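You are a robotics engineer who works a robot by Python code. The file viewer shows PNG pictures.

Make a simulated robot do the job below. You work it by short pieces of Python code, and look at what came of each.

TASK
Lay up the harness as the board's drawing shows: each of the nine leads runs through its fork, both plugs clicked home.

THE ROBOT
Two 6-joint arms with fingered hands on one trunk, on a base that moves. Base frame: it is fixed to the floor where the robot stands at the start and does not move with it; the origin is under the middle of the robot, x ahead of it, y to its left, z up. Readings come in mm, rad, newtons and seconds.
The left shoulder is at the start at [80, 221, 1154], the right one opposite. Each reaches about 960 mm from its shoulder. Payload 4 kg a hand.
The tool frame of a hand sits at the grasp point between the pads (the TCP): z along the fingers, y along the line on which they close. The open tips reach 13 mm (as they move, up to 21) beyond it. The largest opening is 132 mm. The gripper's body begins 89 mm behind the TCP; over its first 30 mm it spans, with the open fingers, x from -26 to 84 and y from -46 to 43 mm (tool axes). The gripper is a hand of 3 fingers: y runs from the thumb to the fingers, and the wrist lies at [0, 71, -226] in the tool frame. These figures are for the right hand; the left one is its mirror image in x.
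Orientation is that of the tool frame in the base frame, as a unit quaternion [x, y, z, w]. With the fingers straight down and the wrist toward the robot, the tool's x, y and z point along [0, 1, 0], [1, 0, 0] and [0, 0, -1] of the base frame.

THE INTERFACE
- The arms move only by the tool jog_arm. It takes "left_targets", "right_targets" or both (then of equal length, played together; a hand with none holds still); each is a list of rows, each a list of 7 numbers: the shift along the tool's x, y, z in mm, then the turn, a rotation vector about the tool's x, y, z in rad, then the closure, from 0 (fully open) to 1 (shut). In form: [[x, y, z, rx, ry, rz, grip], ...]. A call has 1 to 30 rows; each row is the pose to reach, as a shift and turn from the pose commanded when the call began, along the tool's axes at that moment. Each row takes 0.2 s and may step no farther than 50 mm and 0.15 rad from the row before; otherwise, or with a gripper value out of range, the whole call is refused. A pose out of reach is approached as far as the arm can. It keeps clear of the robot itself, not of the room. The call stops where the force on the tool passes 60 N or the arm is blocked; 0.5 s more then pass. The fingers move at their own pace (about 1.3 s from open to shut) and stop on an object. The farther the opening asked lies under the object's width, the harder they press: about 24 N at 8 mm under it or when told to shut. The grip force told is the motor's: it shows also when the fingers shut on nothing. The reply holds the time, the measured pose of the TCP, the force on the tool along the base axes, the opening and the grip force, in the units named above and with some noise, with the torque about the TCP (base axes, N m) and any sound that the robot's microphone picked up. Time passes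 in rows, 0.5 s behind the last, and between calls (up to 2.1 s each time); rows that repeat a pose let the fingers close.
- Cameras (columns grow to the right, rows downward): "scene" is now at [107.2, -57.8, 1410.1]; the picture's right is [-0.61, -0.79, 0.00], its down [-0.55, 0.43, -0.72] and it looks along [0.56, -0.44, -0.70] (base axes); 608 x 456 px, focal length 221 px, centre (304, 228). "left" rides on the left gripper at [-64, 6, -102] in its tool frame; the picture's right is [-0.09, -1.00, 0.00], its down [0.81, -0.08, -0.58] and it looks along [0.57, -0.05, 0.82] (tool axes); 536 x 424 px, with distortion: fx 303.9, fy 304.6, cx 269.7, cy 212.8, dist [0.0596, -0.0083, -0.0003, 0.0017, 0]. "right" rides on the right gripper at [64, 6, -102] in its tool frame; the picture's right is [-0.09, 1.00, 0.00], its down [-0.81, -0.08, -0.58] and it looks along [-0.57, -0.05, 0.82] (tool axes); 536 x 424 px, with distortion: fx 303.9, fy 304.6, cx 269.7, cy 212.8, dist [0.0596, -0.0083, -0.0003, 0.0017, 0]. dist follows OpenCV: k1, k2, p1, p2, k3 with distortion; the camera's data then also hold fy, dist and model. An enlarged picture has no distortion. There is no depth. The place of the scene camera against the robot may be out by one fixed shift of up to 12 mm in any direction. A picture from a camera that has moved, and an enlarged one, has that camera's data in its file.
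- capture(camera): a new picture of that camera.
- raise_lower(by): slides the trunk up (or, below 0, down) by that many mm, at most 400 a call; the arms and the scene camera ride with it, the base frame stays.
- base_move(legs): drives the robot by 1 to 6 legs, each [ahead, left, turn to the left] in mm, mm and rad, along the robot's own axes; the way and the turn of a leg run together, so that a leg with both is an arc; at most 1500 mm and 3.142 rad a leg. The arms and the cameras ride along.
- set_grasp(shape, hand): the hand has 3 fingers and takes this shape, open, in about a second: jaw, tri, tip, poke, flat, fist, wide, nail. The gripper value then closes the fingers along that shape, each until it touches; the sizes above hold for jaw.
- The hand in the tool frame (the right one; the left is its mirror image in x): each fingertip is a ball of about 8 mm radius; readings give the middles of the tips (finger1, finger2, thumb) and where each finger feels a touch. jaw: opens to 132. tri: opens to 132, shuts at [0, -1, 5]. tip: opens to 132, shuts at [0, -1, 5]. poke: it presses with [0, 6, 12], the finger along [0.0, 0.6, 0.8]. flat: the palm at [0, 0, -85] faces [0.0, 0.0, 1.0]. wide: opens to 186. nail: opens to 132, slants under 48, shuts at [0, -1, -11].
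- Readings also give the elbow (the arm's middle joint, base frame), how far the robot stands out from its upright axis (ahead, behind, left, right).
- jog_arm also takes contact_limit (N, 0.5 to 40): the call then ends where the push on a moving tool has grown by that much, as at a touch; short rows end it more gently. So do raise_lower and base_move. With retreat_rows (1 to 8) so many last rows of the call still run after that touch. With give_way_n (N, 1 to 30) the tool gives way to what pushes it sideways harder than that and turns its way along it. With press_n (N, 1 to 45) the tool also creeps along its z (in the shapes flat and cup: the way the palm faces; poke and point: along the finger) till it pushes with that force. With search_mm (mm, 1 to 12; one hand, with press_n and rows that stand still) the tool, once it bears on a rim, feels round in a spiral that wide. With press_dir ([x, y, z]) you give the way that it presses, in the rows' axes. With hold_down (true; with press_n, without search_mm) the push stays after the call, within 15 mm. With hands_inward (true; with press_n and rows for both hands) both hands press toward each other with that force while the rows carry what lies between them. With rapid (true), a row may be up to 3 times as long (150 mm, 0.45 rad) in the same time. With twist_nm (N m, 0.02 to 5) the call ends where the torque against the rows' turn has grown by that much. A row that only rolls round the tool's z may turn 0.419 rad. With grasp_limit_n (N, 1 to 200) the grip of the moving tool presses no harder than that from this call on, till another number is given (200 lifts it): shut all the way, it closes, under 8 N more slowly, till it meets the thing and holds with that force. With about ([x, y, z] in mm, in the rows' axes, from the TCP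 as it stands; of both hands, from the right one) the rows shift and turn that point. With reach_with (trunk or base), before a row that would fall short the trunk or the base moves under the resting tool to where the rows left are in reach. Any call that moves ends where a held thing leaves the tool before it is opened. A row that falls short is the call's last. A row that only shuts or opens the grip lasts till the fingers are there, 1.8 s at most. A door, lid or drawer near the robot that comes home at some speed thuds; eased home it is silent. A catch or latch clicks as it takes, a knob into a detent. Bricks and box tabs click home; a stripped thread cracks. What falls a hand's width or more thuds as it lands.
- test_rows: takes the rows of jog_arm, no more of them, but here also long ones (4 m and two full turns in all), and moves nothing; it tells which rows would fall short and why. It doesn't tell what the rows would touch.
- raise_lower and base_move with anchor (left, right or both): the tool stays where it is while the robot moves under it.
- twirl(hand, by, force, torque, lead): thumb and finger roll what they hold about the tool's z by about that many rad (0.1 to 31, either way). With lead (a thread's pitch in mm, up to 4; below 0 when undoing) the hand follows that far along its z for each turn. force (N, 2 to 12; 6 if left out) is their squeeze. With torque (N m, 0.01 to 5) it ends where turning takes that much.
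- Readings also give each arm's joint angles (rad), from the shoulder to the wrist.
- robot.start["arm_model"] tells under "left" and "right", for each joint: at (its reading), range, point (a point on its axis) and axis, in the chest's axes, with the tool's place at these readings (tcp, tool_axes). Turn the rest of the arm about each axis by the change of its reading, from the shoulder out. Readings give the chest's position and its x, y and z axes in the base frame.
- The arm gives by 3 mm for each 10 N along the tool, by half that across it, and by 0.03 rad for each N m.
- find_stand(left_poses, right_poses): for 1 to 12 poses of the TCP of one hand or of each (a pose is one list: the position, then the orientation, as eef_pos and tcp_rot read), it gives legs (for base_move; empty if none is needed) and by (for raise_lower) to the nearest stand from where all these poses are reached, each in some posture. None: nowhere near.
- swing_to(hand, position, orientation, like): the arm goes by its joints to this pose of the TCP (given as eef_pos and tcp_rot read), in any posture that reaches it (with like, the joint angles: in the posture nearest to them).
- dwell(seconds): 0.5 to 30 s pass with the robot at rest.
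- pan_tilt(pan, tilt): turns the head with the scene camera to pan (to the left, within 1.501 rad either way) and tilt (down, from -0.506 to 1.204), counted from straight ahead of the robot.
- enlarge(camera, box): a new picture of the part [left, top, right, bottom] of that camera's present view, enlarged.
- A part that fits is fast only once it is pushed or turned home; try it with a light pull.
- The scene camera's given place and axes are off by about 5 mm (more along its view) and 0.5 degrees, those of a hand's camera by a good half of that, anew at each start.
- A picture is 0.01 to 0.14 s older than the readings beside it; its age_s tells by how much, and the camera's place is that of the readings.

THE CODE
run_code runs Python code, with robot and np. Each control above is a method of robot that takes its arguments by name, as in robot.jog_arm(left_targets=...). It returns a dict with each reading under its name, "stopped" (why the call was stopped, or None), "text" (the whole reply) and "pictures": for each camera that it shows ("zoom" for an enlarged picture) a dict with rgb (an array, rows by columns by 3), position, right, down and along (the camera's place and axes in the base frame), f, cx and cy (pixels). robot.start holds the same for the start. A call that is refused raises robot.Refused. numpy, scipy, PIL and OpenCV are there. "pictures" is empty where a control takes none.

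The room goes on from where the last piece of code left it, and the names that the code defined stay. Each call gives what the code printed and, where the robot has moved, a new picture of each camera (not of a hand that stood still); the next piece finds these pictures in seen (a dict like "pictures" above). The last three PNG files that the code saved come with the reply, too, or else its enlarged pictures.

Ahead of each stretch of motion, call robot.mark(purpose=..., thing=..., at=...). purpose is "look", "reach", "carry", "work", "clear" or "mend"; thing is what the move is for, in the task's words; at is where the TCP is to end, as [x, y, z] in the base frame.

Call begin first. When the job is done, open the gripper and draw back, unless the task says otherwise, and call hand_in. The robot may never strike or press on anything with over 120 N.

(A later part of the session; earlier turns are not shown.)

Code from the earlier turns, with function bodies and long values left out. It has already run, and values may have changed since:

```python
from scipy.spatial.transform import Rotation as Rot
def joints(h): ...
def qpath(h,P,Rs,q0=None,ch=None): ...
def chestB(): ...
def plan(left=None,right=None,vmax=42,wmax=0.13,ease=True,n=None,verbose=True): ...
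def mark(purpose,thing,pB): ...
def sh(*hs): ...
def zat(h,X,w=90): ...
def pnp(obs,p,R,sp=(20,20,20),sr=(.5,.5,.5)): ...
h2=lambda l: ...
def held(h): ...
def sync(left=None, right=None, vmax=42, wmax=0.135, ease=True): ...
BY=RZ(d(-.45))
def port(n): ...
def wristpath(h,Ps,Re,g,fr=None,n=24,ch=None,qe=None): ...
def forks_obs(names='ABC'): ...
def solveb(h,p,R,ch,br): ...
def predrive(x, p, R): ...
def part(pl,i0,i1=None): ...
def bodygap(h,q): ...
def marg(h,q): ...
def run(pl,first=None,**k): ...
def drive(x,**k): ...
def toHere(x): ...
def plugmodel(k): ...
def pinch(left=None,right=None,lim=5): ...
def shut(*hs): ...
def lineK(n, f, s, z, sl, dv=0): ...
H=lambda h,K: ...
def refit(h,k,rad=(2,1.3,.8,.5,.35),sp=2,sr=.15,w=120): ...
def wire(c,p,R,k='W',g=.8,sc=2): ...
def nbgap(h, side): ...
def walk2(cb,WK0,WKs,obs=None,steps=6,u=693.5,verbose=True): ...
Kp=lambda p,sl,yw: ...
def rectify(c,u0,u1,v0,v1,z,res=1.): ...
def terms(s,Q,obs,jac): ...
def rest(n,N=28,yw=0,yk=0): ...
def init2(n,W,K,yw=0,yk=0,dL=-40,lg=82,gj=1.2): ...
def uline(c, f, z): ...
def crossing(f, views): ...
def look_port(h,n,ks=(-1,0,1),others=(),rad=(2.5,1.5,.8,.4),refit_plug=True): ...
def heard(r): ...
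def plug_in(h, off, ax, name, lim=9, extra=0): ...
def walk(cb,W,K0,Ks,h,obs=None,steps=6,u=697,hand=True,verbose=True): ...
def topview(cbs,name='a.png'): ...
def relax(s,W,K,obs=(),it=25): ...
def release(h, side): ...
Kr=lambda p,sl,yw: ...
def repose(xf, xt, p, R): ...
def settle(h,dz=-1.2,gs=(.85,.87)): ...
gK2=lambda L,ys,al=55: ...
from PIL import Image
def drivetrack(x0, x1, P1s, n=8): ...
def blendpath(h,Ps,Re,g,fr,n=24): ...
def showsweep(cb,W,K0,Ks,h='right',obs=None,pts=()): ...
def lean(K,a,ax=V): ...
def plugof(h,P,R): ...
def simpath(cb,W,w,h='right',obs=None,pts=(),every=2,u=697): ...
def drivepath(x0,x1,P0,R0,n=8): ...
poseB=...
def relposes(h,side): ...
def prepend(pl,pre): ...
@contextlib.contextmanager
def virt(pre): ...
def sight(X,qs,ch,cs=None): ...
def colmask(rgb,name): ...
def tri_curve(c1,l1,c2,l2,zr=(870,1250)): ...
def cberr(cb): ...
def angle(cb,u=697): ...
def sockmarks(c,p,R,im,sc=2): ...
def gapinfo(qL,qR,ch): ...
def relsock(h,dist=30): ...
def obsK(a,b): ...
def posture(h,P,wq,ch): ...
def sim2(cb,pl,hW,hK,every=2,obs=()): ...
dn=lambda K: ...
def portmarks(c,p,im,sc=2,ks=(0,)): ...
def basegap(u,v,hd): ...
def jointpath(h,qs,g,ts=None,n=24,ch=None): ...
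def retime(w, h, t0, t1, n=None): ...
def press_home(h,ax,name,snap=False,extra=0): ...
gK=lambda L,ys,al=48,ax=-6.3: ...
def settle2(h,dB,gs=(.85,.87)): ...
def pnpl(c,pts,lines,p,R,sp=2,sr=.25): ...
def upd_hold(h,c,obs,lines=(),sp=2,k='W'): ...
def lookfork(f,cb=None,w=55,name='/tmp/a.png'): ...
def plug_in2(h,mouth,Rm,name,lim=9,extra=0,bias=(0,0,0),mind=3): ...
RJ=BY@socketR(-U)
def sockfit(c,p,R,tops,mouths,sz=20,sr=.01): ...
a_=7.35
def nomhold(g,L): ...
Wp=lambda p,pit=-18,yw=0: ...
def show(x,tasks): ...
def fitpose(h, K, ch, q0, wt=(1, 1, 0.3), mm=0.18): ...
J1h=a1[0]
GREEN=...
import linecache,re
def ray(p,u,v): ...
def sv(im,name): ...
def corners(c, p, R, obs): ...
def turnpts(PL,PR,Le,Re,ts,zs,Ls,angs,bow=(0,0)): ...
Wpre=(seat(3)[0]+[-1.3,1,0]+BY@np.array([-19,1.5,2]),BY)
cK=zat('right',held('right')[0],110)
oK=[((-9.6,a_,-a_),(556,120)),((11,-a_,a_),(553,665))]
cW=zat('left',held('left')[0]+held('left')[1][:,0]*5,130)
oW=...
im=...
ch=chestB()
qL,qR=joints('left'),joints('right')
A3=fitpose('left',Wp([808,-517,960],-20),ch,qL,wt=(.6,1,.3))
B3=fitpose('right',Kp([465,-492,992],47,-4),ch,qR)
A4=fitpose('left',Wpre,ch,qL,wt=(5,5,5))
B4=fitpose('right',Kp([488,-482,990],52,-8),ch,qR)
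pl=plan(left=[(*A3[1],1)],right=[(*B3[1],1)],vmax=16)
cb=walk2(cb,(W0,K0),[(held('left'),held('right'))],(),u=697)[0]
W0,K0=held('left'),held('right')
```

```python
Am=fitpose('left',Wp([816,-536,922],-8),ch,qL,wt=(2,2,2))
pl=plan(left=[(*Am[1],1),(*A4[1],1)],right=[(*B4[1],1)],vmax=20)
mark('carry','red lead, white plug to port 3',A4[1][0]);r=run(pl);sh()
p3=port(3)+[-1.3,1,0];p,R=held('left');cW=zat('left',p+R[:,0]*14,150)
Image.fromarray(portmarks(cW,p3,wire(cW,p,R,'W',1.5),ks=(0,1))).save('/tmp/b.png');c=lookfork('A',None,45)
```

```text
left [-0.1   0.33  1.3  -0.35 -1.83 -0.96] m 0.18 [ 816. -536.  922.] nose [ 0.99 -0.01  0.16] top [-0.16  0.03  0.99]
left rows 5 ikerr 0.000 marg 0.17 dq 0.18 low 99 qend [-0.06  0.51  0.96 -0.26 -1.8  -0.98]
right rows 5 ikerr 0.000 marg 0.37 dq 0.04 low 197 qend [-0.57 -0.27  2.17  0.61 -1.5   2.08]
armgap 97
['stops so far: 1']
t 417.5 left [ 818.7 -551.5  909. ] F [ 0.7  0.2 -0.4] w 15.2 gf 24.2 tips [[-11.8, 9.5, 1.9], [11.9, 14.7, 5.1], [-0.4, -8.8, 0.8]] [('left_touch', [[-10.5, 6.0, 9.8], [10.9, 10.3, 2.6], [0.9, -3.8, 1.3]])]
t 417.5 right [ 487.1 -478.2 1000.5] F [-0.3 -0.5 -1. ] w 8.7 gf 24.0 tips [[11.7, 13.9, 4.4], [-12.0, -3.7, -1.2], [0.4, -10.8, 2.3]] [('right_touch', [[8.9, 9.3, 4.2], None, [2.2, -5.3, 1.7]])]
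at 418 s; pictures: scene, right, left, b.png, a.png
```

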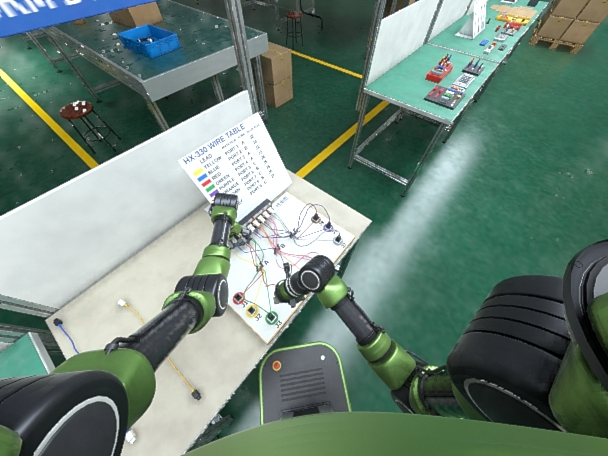

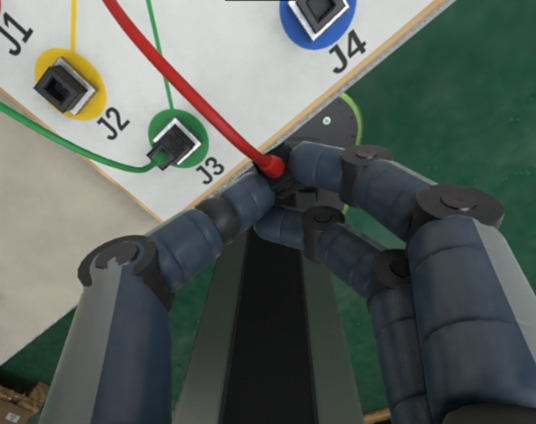

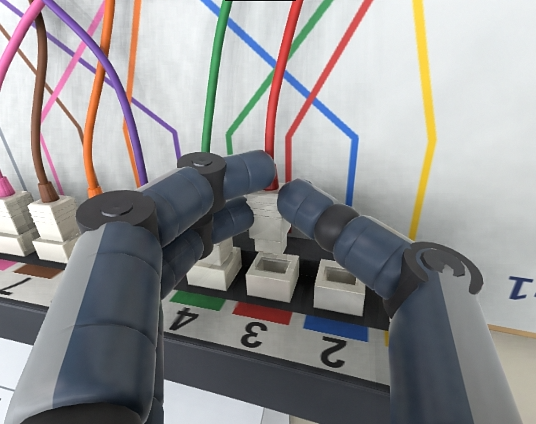

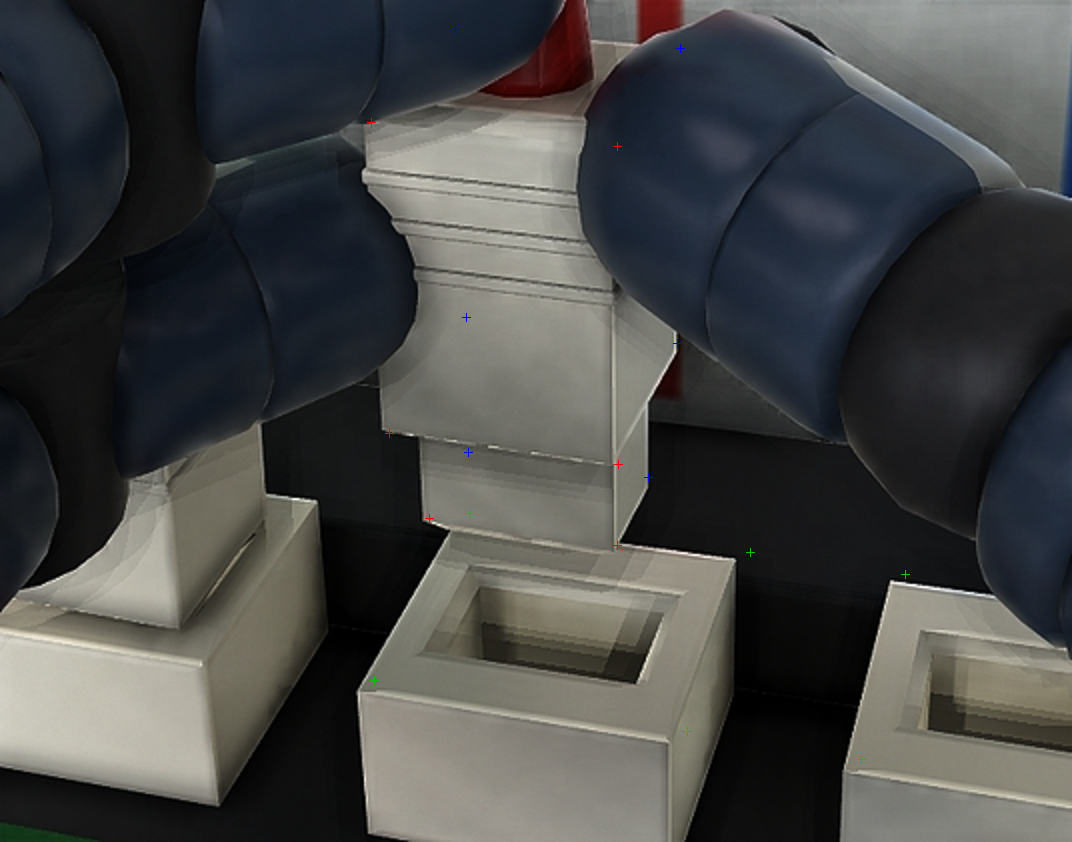

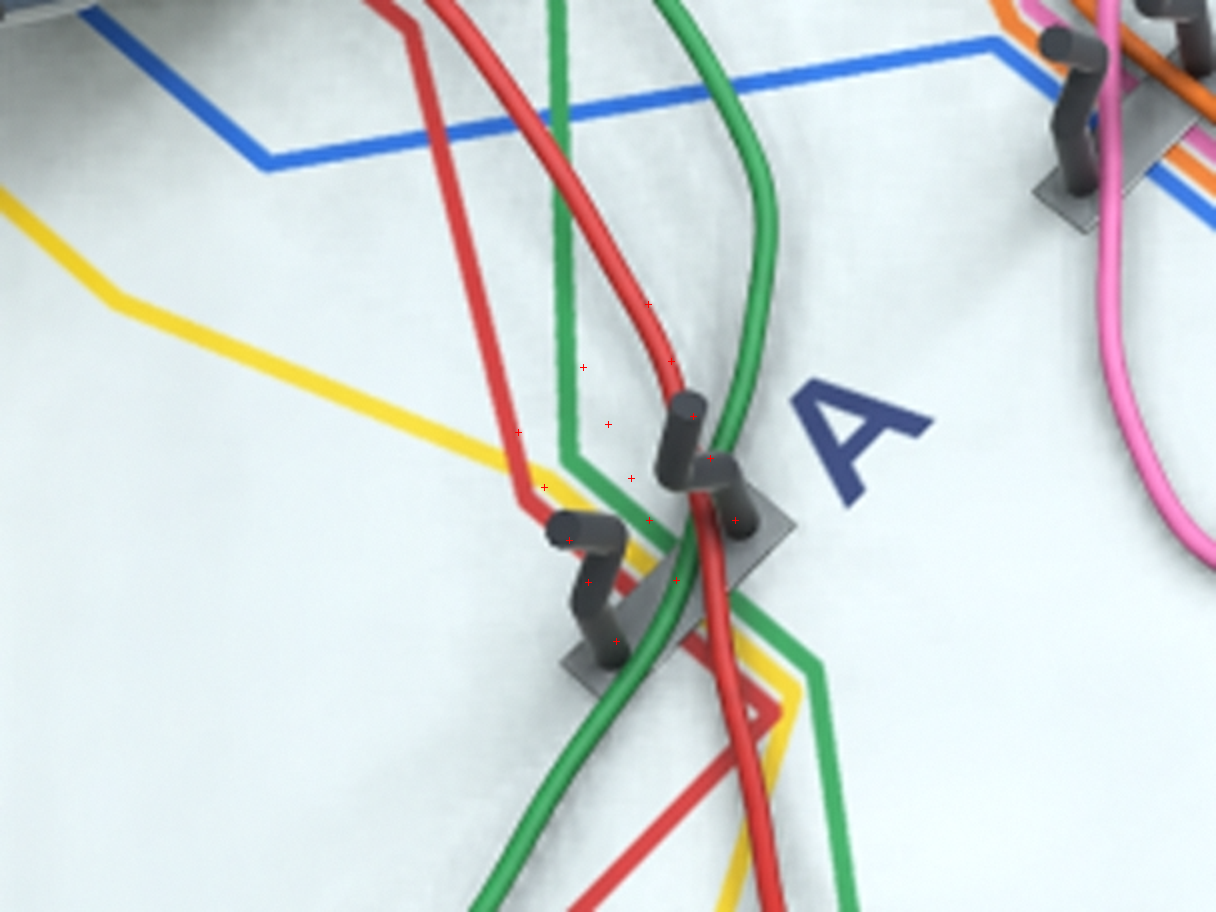

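```python
oW=[((11,-7.3,7.8),(383,430)),((11,7.3,7.8),(614,463)),((19.3,-6.3,4.2),(423,520)),((19.3,6.3,4.2),(614,550)),((11,7.3,-7.8),(677,350)),((19.3,6.3,-4.2),(648,487)),((-9.6,-7.3,7.8),(366,124))]
im=upd_hold('left',cW,oW,sp=1.5,k='W')
oP=[((0,-10.5,10.3),(358,690)),((0,10.5,10.3),(668,740)),((0,-10.5,-10.3),(449,531)),((0,10.5,-10.3),(736,559)),((12.2,-10.5,10.3),(368,833)),((12.2,10.5,-10.3),(734,692))]
pp,Rp3=pnp([(cW,h2(oP))],p3,BY,(3,3,3),(.01,.01,.01));print((pp-p3).round(1),np.degrees(Rot.from_matrix(Rp3@BY.T).as_rotvec()).round(1))
p,R=held('left');print('plug in port frame',(BY.T@(p+20.1*R[:,0]-pp)).round(1),np.degrees(Rot.from_matrix(BY.T@R).as_rotvec()).round(1),nbgap('left',-1))
```

```text
rms 0.11
left [ 0.5 -0.4 -0.6] [ 1.3 -1.6  0.5]
left tips [[-20.8, -3.9, 10.2], [1.2, -13.7, 5.6], [-7.4, 11.7, 3.8]] touch [[-20.5, -3.2, 1.5], [1.2, -8.6, 6.7], [-6.7, 6.7, 4.8]]
pnp rms mm 0.24
[ 0.8 -1.1  0.3] [-0.2  0.1  0.6]
plug in port frame [-10.6  -0.    2.6] [ 1.5 -1.4  0.1] [13.0, -0.1, 28.0]
at 418 s; pictures: none, as the robot has not moved
```

```python
ok=plug_in2('left',pp,BY,'red lead, white plug into port 3');print(ok)
p,R=held('left');cW=zat('left',p+R[:,0]*8,150)
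Image.fromarray(portmarks(cW,pp,wire(cW,p,R,'W',1.5))).save('/tmp/b.png')
cK=zat('right',held('right')[0],110);Image.fromarray(wire(cK,*held('right'),'K',.55)).save('/tmp/c.png')
cS=zat('scene',np.array([620,-450,920.]),130);Image.fromarray(cS['rgb']).resize((1216,912),Image.BICUBIC).save('/tmp/a.png')
```

```text
gap 10.6 side [-0.  -0.   2.6]
['stops so far: 1', "stopped in row 7 (left hand): the force on the tool changed by as much as was asked; the commanded pose now lies on the row's line, as far along as the tool got"]
t 419.6 left [ 832.3 -550.4  905.9] F [-3.4  0.4  1.7] w 15.5 gf 24.1 tips [[-11.8, 9.5, 1.9], [11.9, 14.7, 5.1], [-0.5, -8.6, -0.8]] [('left_touch', [[-8.5, 6.4, 9.8], [11.5, 10.8, 2.8], [1.0, -3.6, 2.8]])]
depth 2.8 side [ 0.   0.9 -1.1]
NOT IN
False
at 420 s; pictures: scene, left, b.png, c.png, a.png
```

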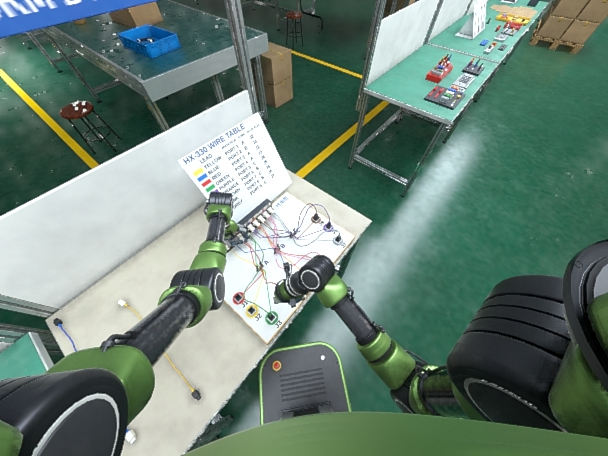

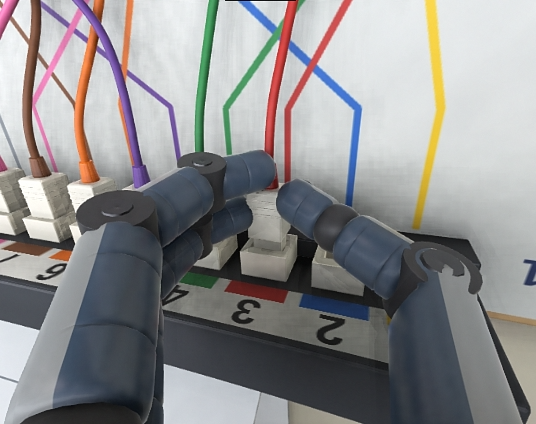

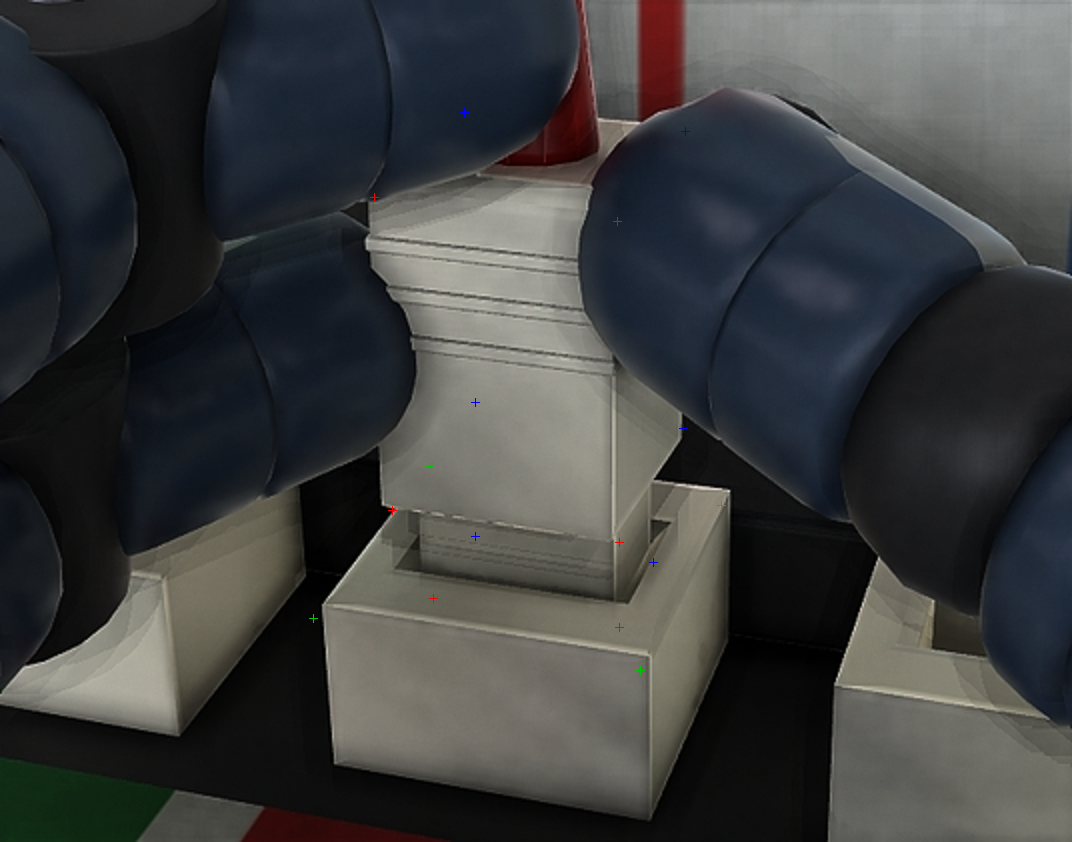

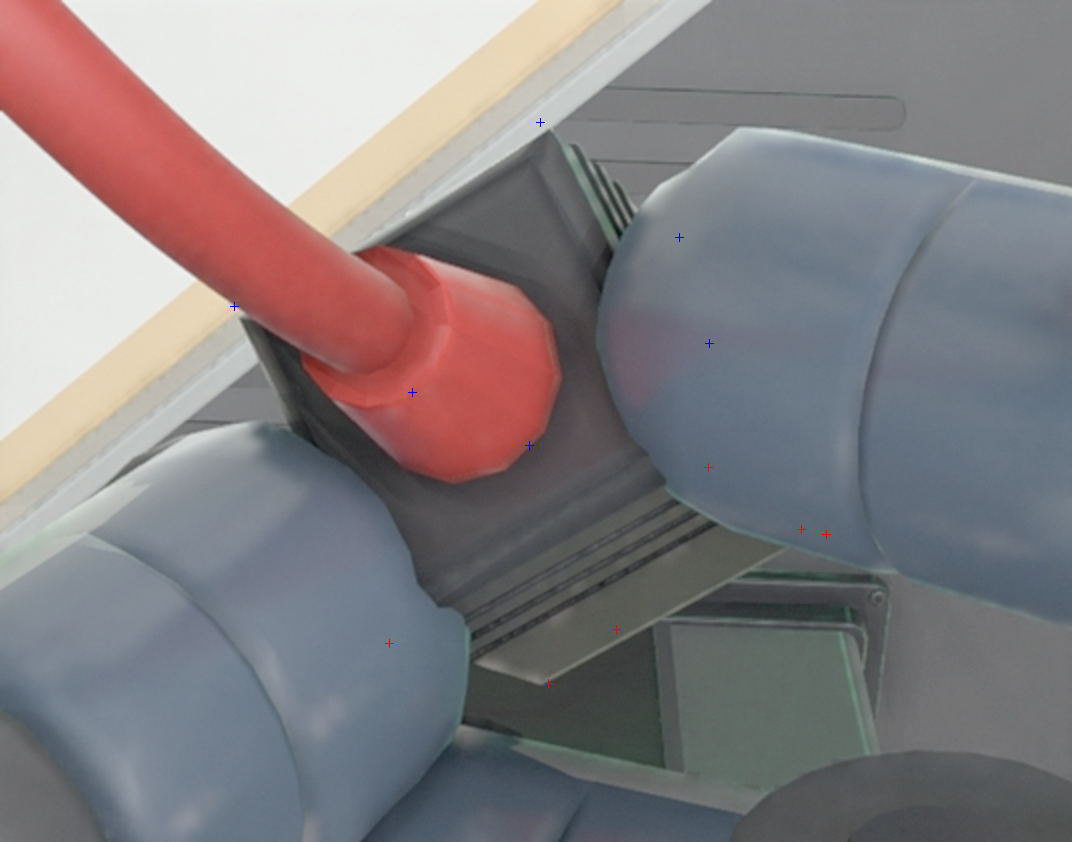

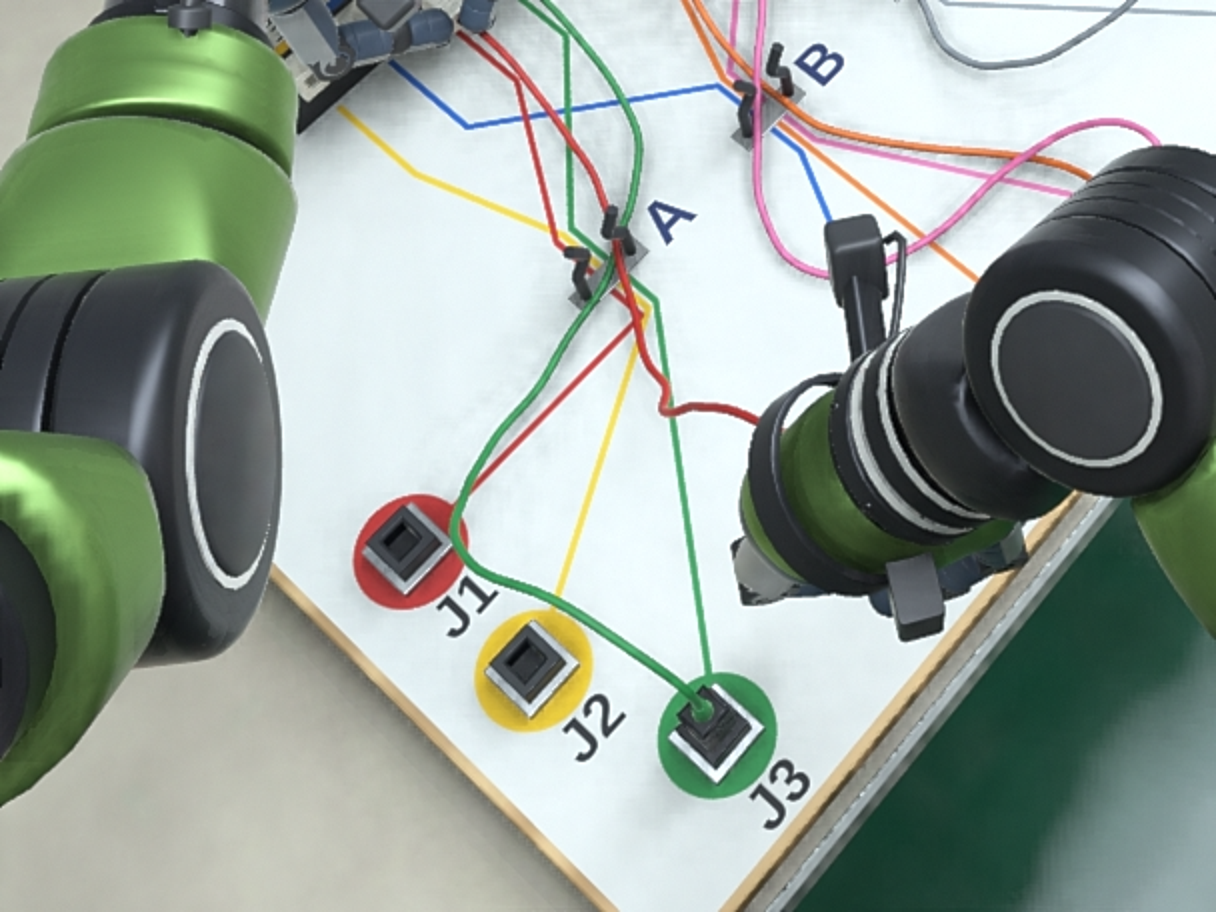

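```python
oW=[((11,-7.3,7.8),(383,503)),((11,7.3,7.8),(614,540)),((11,7.3,-7.8),(681,437)),((-9.6,-7.3,7.8),(369,198))]
im=upd_hold('left',cW,oW,lines=[((11,-6.3,4.2),(19.3,-6.3,4.2),[(420,520),(422,568)]),((11,6.3,4.2),(19.3,6.3,4.2),[(614,560),(614,596)]),((11,6.3,-4.2),(19.3,6.3,-4.2),[(652,490),(651,540)])],sp=1,k='W')
oP=[((0,-10.5,10.3),(323,603)),((0,10.5,10.3),(651,655)),((0,10.5,-10.3),(731,490)),((12.2,-10.5,10.3),(335,763)),((12.2,10.5,10.3),(651,821)),((12.2,10.5,-10.3),(728,640))]
pp2,Rp3=pnp([(cW,h2(oP))],pp,BY,(2,2,2),(.01,.01,.01));print((pp2-pp).round(1),np.degrees(Rot.from_matrix(Rp3@BY.T).as_rotvec()).round(1))
p,R=held('left');print('plug in port frame',(BY.T@(p+20.1*R[:,0]-pp2)).round(1),np.degrees(Rot.from_matrix(BY.T@R).as_rotvec()).round(1),nbgap('left',-1))
```

```text
rms 0.17
left [ 0.1 -0.3 -0.2] [ 1.  -1.6  0.1]
left tips [[-20.6, -3.4, 11.0], [1.2, -13.3, 6.0], [-7.2, 12.4, 5.6]] touch [[-18.7, -3.5, 2.1], [1.7, -8.8, 6.9], [-7.0, 6.4, 3.7]]
pnp rms mm 0.06
[-0.9  0.5 -0.7] [ 0.   0.4 -0. ]
plug in port frame [ 3.8  0.2 -0. ] [ 1.  -1.6  0.1] [13.7, 0.5, 28.7]
at 420 s; pictures: none, as the robot has not moved
```

```python
mark('work','red lead, white plug into port 3',poseB('left')[0]+BY[:,0]*6)
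ok=press_home('left',BY[:,0],'red lead, white plug into port 3');print(ok)
p,R=held('left');cW=zat('left',p+R[:,0]*8,150)
Image.fromarray(portmarks(cW,pp2,wire(cW,p,R,'W',1.5))).save('/tmp/b.png')
```

```text
['heard: snap', 'stops so far: 1']
t 421.1 left [ 837.8 -551.2  905.6] F [-14.    1.9   4.4] w 15.5 gf 23.6 tips [[-11.8, 9.5, 1.9], [11.9, 14.7, 5.1], [-0.5, -8.6, -0.8]] [('left_touch', [[-8.3, 6.2, 10.4], [11.0, 11.0, 2.4], [0.9, -4.1, 1.8]])]
went 5.5
['stops so far: 1']
t 422.0 left [ 836.7 -551.4  906.7] F [ 7.3  0.1 -0.3] w 15.5 gf 24.3 tips [[-11.8, 9.5, 1.9], [11.9, 14.7, 5.1], [-0.5, -8.6, -0.8]] [('left_touch', [[-7.3, 5.9, 10.8], [11.5, 11.3, 3.2], [0.5, -3.5, 2.0]])]
pull 7.3 N, moved -1.1
True
at 422 s; pictures: scene, left, b.png
```

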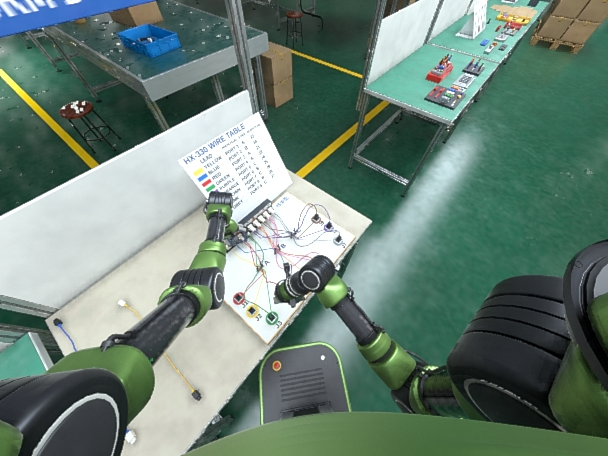

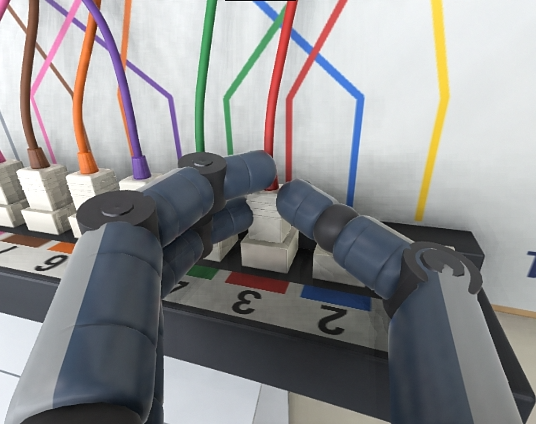

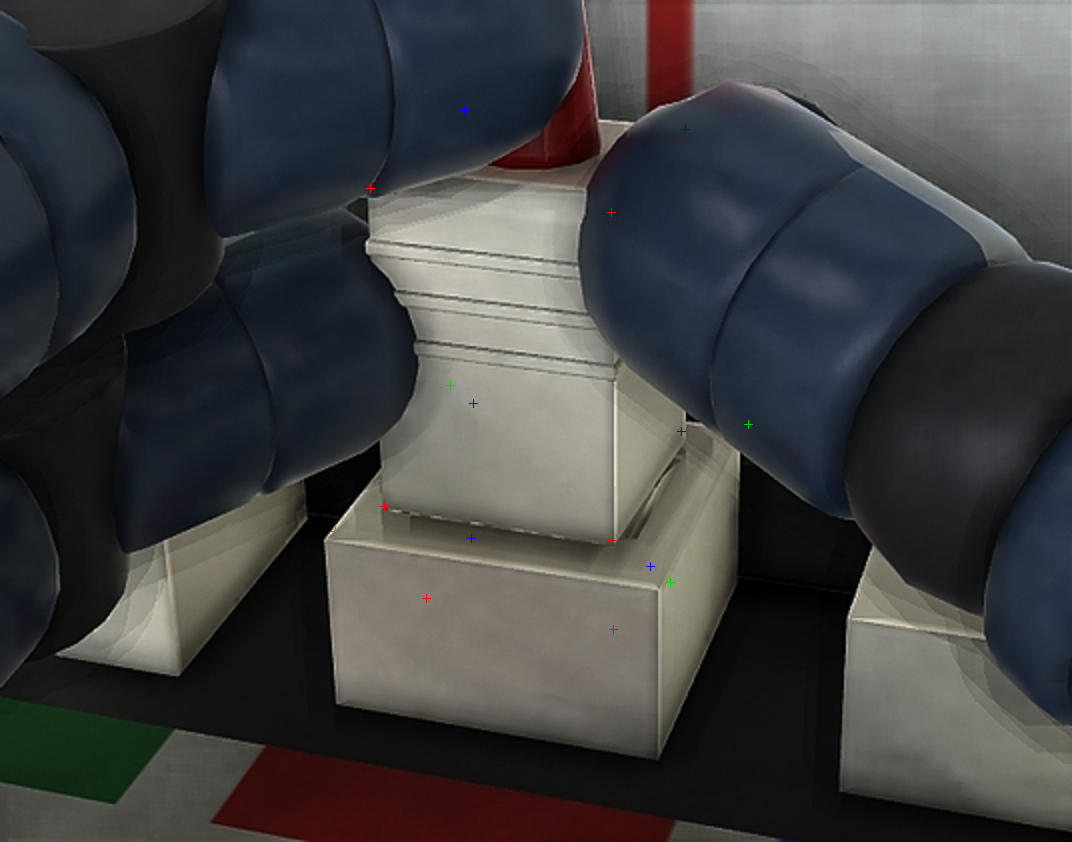

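```python
for k,v in list(linecache.cache.items()):
    if k.startswith('code') and len(v)==4:
        src=''.join(v[2])
        if 'class Cable' in src: last=src[src.index('class Cable'):];lk=k
print(lk);print(last[:4500])
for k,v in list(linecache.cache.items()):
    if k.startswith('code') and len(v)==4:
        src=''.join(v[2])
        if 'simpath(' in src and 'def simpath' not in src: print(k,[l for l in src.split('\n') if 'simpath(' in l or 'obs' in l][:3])
```

```text
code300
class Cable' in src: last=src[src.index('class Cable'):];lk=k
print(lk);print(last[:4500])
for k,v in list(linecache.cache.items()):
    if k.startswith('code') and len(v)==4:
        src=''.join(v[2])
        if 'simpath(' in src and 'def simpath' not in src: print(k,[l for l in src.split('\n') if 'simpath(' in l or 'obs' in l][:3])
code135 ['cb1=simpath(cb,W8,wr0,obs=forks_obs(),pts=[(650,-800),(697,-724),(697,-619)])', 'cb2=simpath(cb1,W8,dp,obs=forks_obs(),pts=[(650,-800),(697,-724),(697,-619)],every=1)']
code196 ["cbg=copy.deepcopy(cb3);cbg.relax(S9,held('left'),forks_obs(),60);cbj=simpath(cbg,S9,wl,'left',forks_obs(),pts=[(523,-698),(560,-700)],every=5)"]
at 422 s; pictures: none, as the robot has not moved
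```

```python
S3=(pp2-BY[:,0]*11,BY);K0=held('right')
oK=[((-9.6,a_,-a_),(551,129)),((11,-a_,a_),(543,685)),((-9.6,-a_,-a_),(241,317))]
im=upd_hold('right',cK,oK,lines=[((-9.6,-a_,a_),(-9.6,a_,a_),[(445,606),(664,485)]),((11,-a_,a_),(11,a_,a_),[(783,551)]),((-9.6,-a_,-a_),(-9.6,-a_,a_),[(290,425)]),((-9.6,-a_,a_),(11,-a_,a_),[(480,664)])],sp=2,k='K')
K0=held('right')
cbr=walk2(cb,(W0,K0),[(S3,K0)],forks_obs(),u=697,steps=10)[0];print(cbr.X.round()[::2].tolist())
```

```text
rms 0.04
right [0.1 0.7 1.2] [-0.8 -0.2 -1.3]
right tips [[-6.2, 12.2, 2.2], [-0.8, -14.3, 15.1], [-7.6, -15.0, 2.1]] touch [[-6.2, 6.9, 2.3], None, [-6.5, -9.0, 3.7]]
[ 846. -555.  899.] [ 489. -483.  990.] [(-523, 876), (-524, 875), (-524, 874), (-524, 873), (-523, 872), (-523, 871), (-523, 871), (-523, 870), (-523, 870), (-523, 870)] T 214
[[825.0, -554.0, 899.0], [796.0, -552.0, 894.0], [769.0, -548.0, 885.0], [742.0, -541.0, 876.0], [715.0, -531.0, 871.0], [689.0, -520.0, 870.0], [662.0, -512.0, 877.0], [638.0, -506.0, 892.0], [618.0, -505.0, 913.0], [604.0, -498.0, 937.0], [590.0, -497.0, 963.0], [575.0, -497.0, 987.0], [555.0, -494.0, 1008.0], [528.0, -489.0, 1017.0], [502.0, -485.0, 1006.0]]
at 422 s; pictures: none, as the robot has not moved
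```

```python
ch=chestB();pj1=J1h+[0,0,-1]
from scipy.interpolate import CubicSpline
Gs=CubicSpline(np.r_[0,np.cumsum(np.linalg.norm(np.diff(GREEN,axis=0),axis=1))],GREEN);Gd=Gs(np.arange(0,Gs.x[-1],3.));obsG=np.c_[Gd,np.full(len(Gd),2.2)]
pre={'left':relposes('left',-1)}
with virt(pre):
    Ph,Rh=H('right',(pj1+[-6,0,62],RJ));print(Ph.round(),Rh.round(2))
    wr=blendpath('right',[[520,-425,1012],[590,-378,1018],[645,-368,990],Ph],Rh,1,[.3,.65,.92,1],n=32)
    P1=poseB('left')[0]
    wl=retime(wristpath('left',[P1+[-6,14,50],[835,-450,1030],[830,-330,1060]],None,.82,[.12,.55,1],qe=np.array([.2,-1.6,.3]),n=32),'left',0,.85)
    pl=sync(wl,wr)
    print(qpath('right',*pl['right'][:2],ch=ch)[0][::2].round(2))
cbj=simpath(cbr,S3,wr,'right',np.r_[forks_obs('A'),obsG[12:]],pts=[(596,-373),(651,-398)],every=4);print(cbj.X.round()[::2].tolist())
```

```text
[ 658. -369.  953.] [[ 0.65 -0.37  0.67]
 [-0.46 -0.89 -0.04]
 [ 0.61 -0.27 -0.74]]
left rows 17 ikerr 0.000 marg 0.11 dq 0.22 low 138 qend [ 0.34 -0.32  2.25  0.2  -1.6   0.3 ]
right rows 17 ikerr 0.000 marg 0.36 dq 0.11 low 131 qend [-0.94 -0.15  1.7   0.78 -0.56  1.55]
armgap 26 at 6
dist [358. 330. 304. 277. 250. 222. 202. 198. 206.]
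[[-0.62 -0.3   2.19  0.6  -1.44  2.09]
 [-0.79 -0.31  2.19  0.54 -1.21  2.1 ]
 [-0.88 -0.28  2.15  0.49 -1.08  2.09]
 [-0.93 -0.25  2.1   0.48 -1.    2.07]
 [-0.94 -0.22  2.05  0.48 -0.92  2.02]
 [-0.95 -0.19  1.98  0.51 -0.84  1.95]
 [-0.95 -0.17  1.9   0.57 -0.74  1.84]
 [-0.95 -0.16  1.82  0.64 -0.66  1.73]
 [-0.94 -0.15  1.7   0.78 -0.56  1.55]]
[ 503. -456.  997.] nose [-0.5  0.1 -0.8] at [-523.  871.] T 257 ['103/1015', ' 96/ 950']
[ 524. -431. 1003.] nose [-0.4  0.1 -0.9] at [-519.  875.] T 263 [' 76/1033', ' 75/ 984']
[ 558. -403. 1007.] nose [-0.3  0.1 -0.9] at [-506.  878.] T 259 [' 40/1041', ' 45/1011']
[ 596. -384. 1010.] nose [-0.2  0.  -1. ] at [-506.  882.] T 262 [' 12/1030', ' 19/1044']
[ 629. -377. 1001.] nose [-0.1  0.  -1. ] at [-507.  878.] T 244 [' 36/1021', '  2/1043']
[ 652. -374.  983.] nose [-0.1  0.  -1. ] at [-522.  873.] T 227 [' 57/1004', ' 13/1030']
[ 662. -374.  966.] nose [-0.  0. -1.] at [-523.  872.] T 217 [' 66/ 987', ' 15/1018']
[ 666. -374.  947.] nose [ 0. -0. -1.] at [-524.  870.] T 222 [' 69/ 995', '  9/1001']
[[825.0, -554.0, 899.0], [796.0, -554.0, 895.0], [769.0, -552.0, 886.0], [742.0, -547.0, 875.0], [716.0, -535.0, 870.0], [691.0, -520.0, 871.0], [668.0, -505.0, 879.0], [650.0, -491.0, 896.0], [639.0, -477.0, 919.0], [640.0, -470.0, 947.0], [644.0, -458.0, 973.0], [650.0, -438.0, 992.0], [657.0, -412.0, 1002.0], [663.0, -386.0, 993.0], [666.0, -374.0, 967.0]]
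at 422 s; pictures: none, as the robot has not moved
```

```python
with virt(pre):
    wr2=retime(wr,'right',.12,1)
    for tgt in([880,-330,1040],[900,-280,1020],[860,-250,1030]):
        wl=retime(wristpath('left',[P1+[-4,14,50],[845,-450,1020],tgt],None,.82,[.1,.5,1],qe=np.array([.15,-1.6,.3]),n=32),'left',0,.8)
        pl=sync(wl,wr2)
        Ql=qpath('left',*pl['left'][:2],ch=ch)[0];Qe=solveb('right',*H('right',(pj1+[0,0,11],RJ)),ch,-1)[0];print(gapinfo(Ql[-1],Qe,ch),Qe.round(2))
```

```text
left rows 17 ikerr 0.000 marg 0.16 dq 0.22 low 138 qend [ 0.36 -0.19  2.1   0.15 -1.6   0.3 ]
right rows 17 ikerr 0.000 marg 0.36 dq 0.11 low 131 qend [-0.94 -0.15  1.7   0.78 -0.56  1.55]
armgap 46 at 8
dist [358. 344. 328. 307. 278. 255. 237. 237. 241.]
(116, 1, 3) [-0.94 -0.11  1.51  0.99 -0.47  1.31]
left rows 18 ikerr 0.000 marg 0.16 dq 0.22 low 138 qend [ 0.48 -0.17  2.04  0.15 -1.6   0.3 ]
right rows 18 ikerr 0.000 marg 0.36 dq 0.10 low 131 qend [-0.94 -0.15  1.7   0.78 -0.56  1.55]
armgap 46 at 8
dist [358. 344. 329. 308. 279. 259. 248. 252. 265.]
(120, 1, 3) [-0.94 -0.11  1.51  0.99 -0.47  1.31]
left rows 18 ikerr 0.000 marg 0.14 dq 0.22 low 138 qend [ 0.53 -0.29  2.17  0.15 -1.6   0.3 ]
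right rows 18 ikerr 0.000 marg 0.36 dq 0.10 low 131 qend [-0.94 -0.15  1.7   0.78 -0.56  1.55]
armgap 46 at 8
dist [358. 343. 329. 307. 276. 250. 231. 231. 244.]
(137, 1, 3) [-0.94 -0.11  1.51  0.99 -0.47  1.31]
at 422 s; pictures: none, as the robot has not moved
```

```python
with virt(pre):
    wl=retime(wristpath('left',[P1+[-4,14,50],[845,-450,1015],[875,-340,1020]],None,.82,[.1,.5,1],qe=np.array([.15,-1.55,.3]),n=32),'left',0,.8)
    pl=sync(wl,wr2)
pl=prepend(pl,pre)
mark('carry','red lead, black plug to J1',pl['right'][0][-1]);r=run(pl);sh()
p,R=held('right');print(p.round(1),R.round(2))
cK=zat('right',p,100);Image.fromarray(wire(cK,p,R,'K',.55)).save('/tmp/b.png')
cS=zat('right',pj1,90);Image.fromarray(sockmarks(cS,pj1,RJ,wire(cS,p,R,'K',.6))).save('/tmp/c.png')
cs=zat('scene',np.array([660,-450,920.]),110);Image.fromarray(cs['rgb']).resize((1216,912),Image.BICUBIC).save('/tmp/a.png')
```

```text
left rows 17 ikerr 0.000 marg 0.16 dq 0.22 low 138 qend [ 0.33 -0.2   2.05  0.15 -1.55  0.3 ]
right rows 17 ikerr 0.000 marg 0.36 dq 0.11 low 131 qend [-0.94 -0.15  1.7   0.78 -0.56  1.55]
armgap 46 at 9
dist [358. 344. 329. 308. 279. 255. 234. 228. 229.]
['stops so far: 1']
t 427.2 left [ 870.6 -338.3 1018.7] F [ 0.  -0.8 -0.5] w 24.4 gf 0.0 tips [[-11.7, 19.7, 5.4], [12.1, 19.3, 4.9], [-0.2, -20.6, 4.0]] []
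t 427.2 right [ 655.3 -367.7  952.5] F [-0.1 -0.9  0.9] w 8.6 gf 23.7 tips [[11.7, 13.9, 4.4], [-12.0, -3.7, -1.2], [0.4, -10.8, 2.3]] [('right_touch', [[8.8, 8.3, 4.4], None, [1.7, -5.5, 2.8]])]
[ 663.1 -373.3  946.4] [[-0.   -0.01 -1.  ]
 [ 0.   -1.    0.01]
 [-1.   -0.    0.  ]]
at 427 s; pictures: scene, right, left, b.png, c.png, a.png
```

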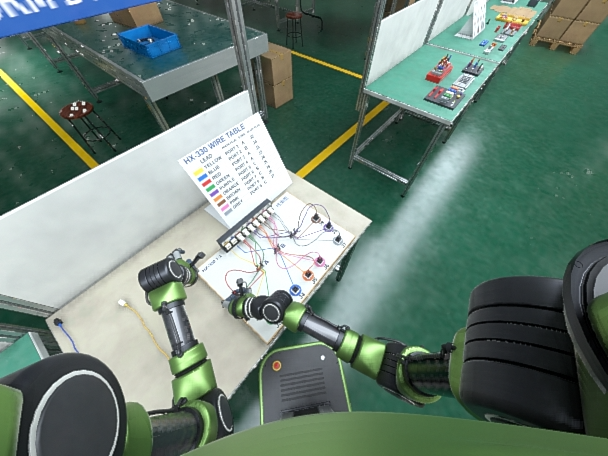

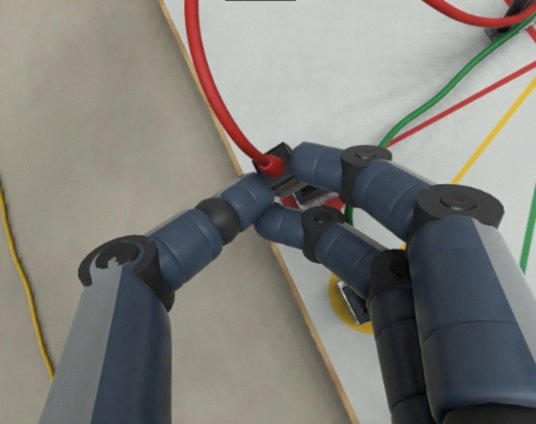

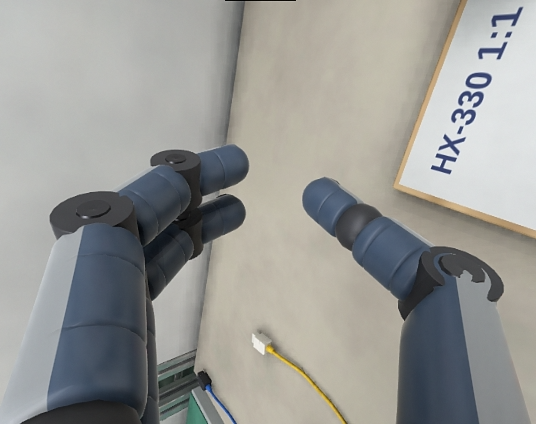

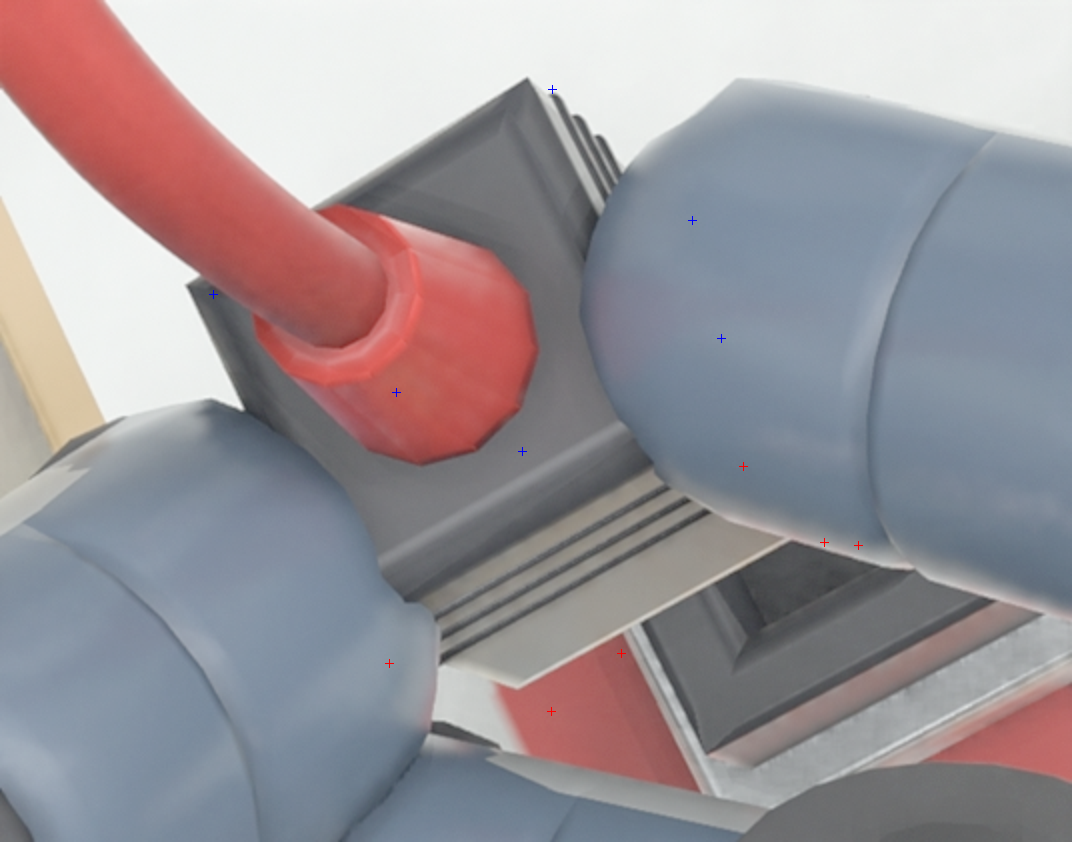

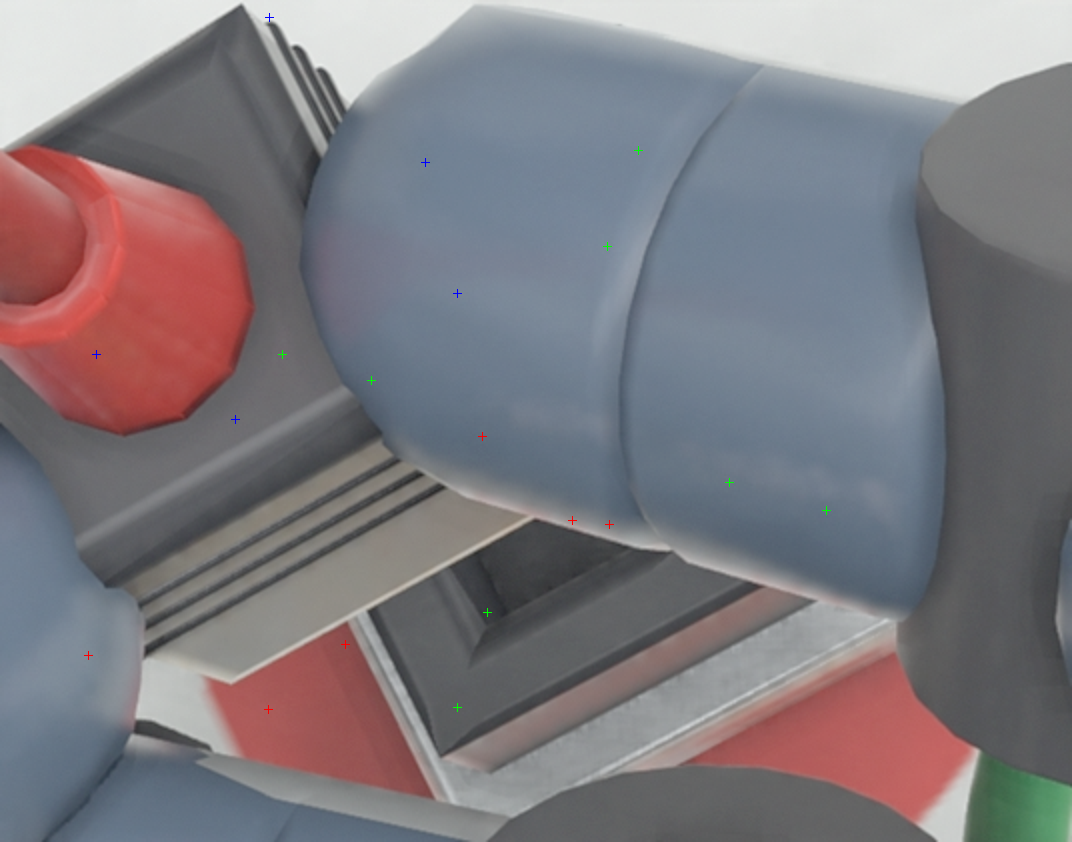

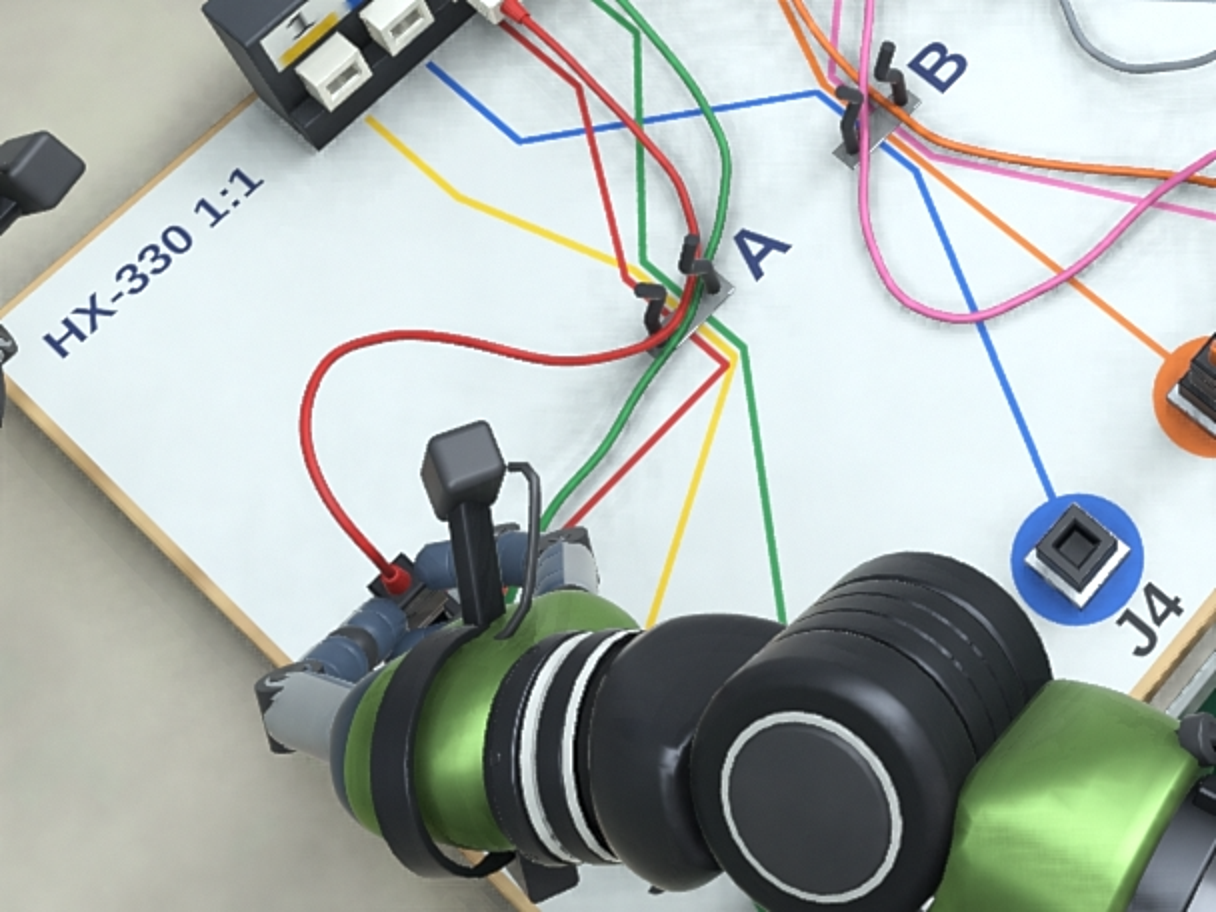

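```python
oK=[((-9.6,a_,-a_),(527,77)),((11,-a_,a_),(519,688)),((-9.6,-a_,-a_),(186,286))]
im=upd_hold('right',cK,oK,lines=[((-9.6,-a_,a_),(-9.6,a_,a_),[(408,600),(653,466)]),((11,-a_,a_),(11,a_,a_),[(788,540)]),((-9.6,-a_,-a_),(-9.6,-a_,a_),[(245,408)]),((-9.6,-a_,a_),(11,-a_,a_),[(447,666)])],sp=1.5,k='K')
pj=sockfit(cS,pj1,RJ,[(442,755)],[(470,667)],sz=.3,sr=.002)[0];print(pj-pj1)
p,R=held('right');print((p-pj).round(1),np.degrees(Rot.from_matrix(R@RJ.T).as_rotvec()).round(1))
Image.fromarray(sockmarks(cS,pj,RJ,wire(cS,p,R,'K',.6))).save('/tmp/c.png')
P,Rr=H('right',(pj+[0,0,29],RJ));pl=plan(right=[(P+[-1,0,10],Rr,1),(P,Rr,1)],vmax=14)
```

```text
rms 0.04
right [-0.2 -0.7 -1.1] [-0.1 -0.2  0. ]
right tips [[-6.0, 12.9, 3.4], [-0.5, -13.7, 16.2], [-7.4, -14.3, 3.3]] touch [[-5.7, 6.6, 3.2], None, [-6.4, -9.0, 4.0]]
pnp rms mm 0.13
[ 670.  -372.4  884.8] [-0. -0.  0.]
[-1.94   1.934 -0.011]
[-5.8 -0.3 61.7] [0.  0.2 0.1]
right rows 4 ikerr 0.000 marg 0.62 dq 0.06 low 87 qend [-0.94 -0.12  1.57  0.92 -0.49  1.39]
armgap 94
at 427 s; pictures: c.png
```

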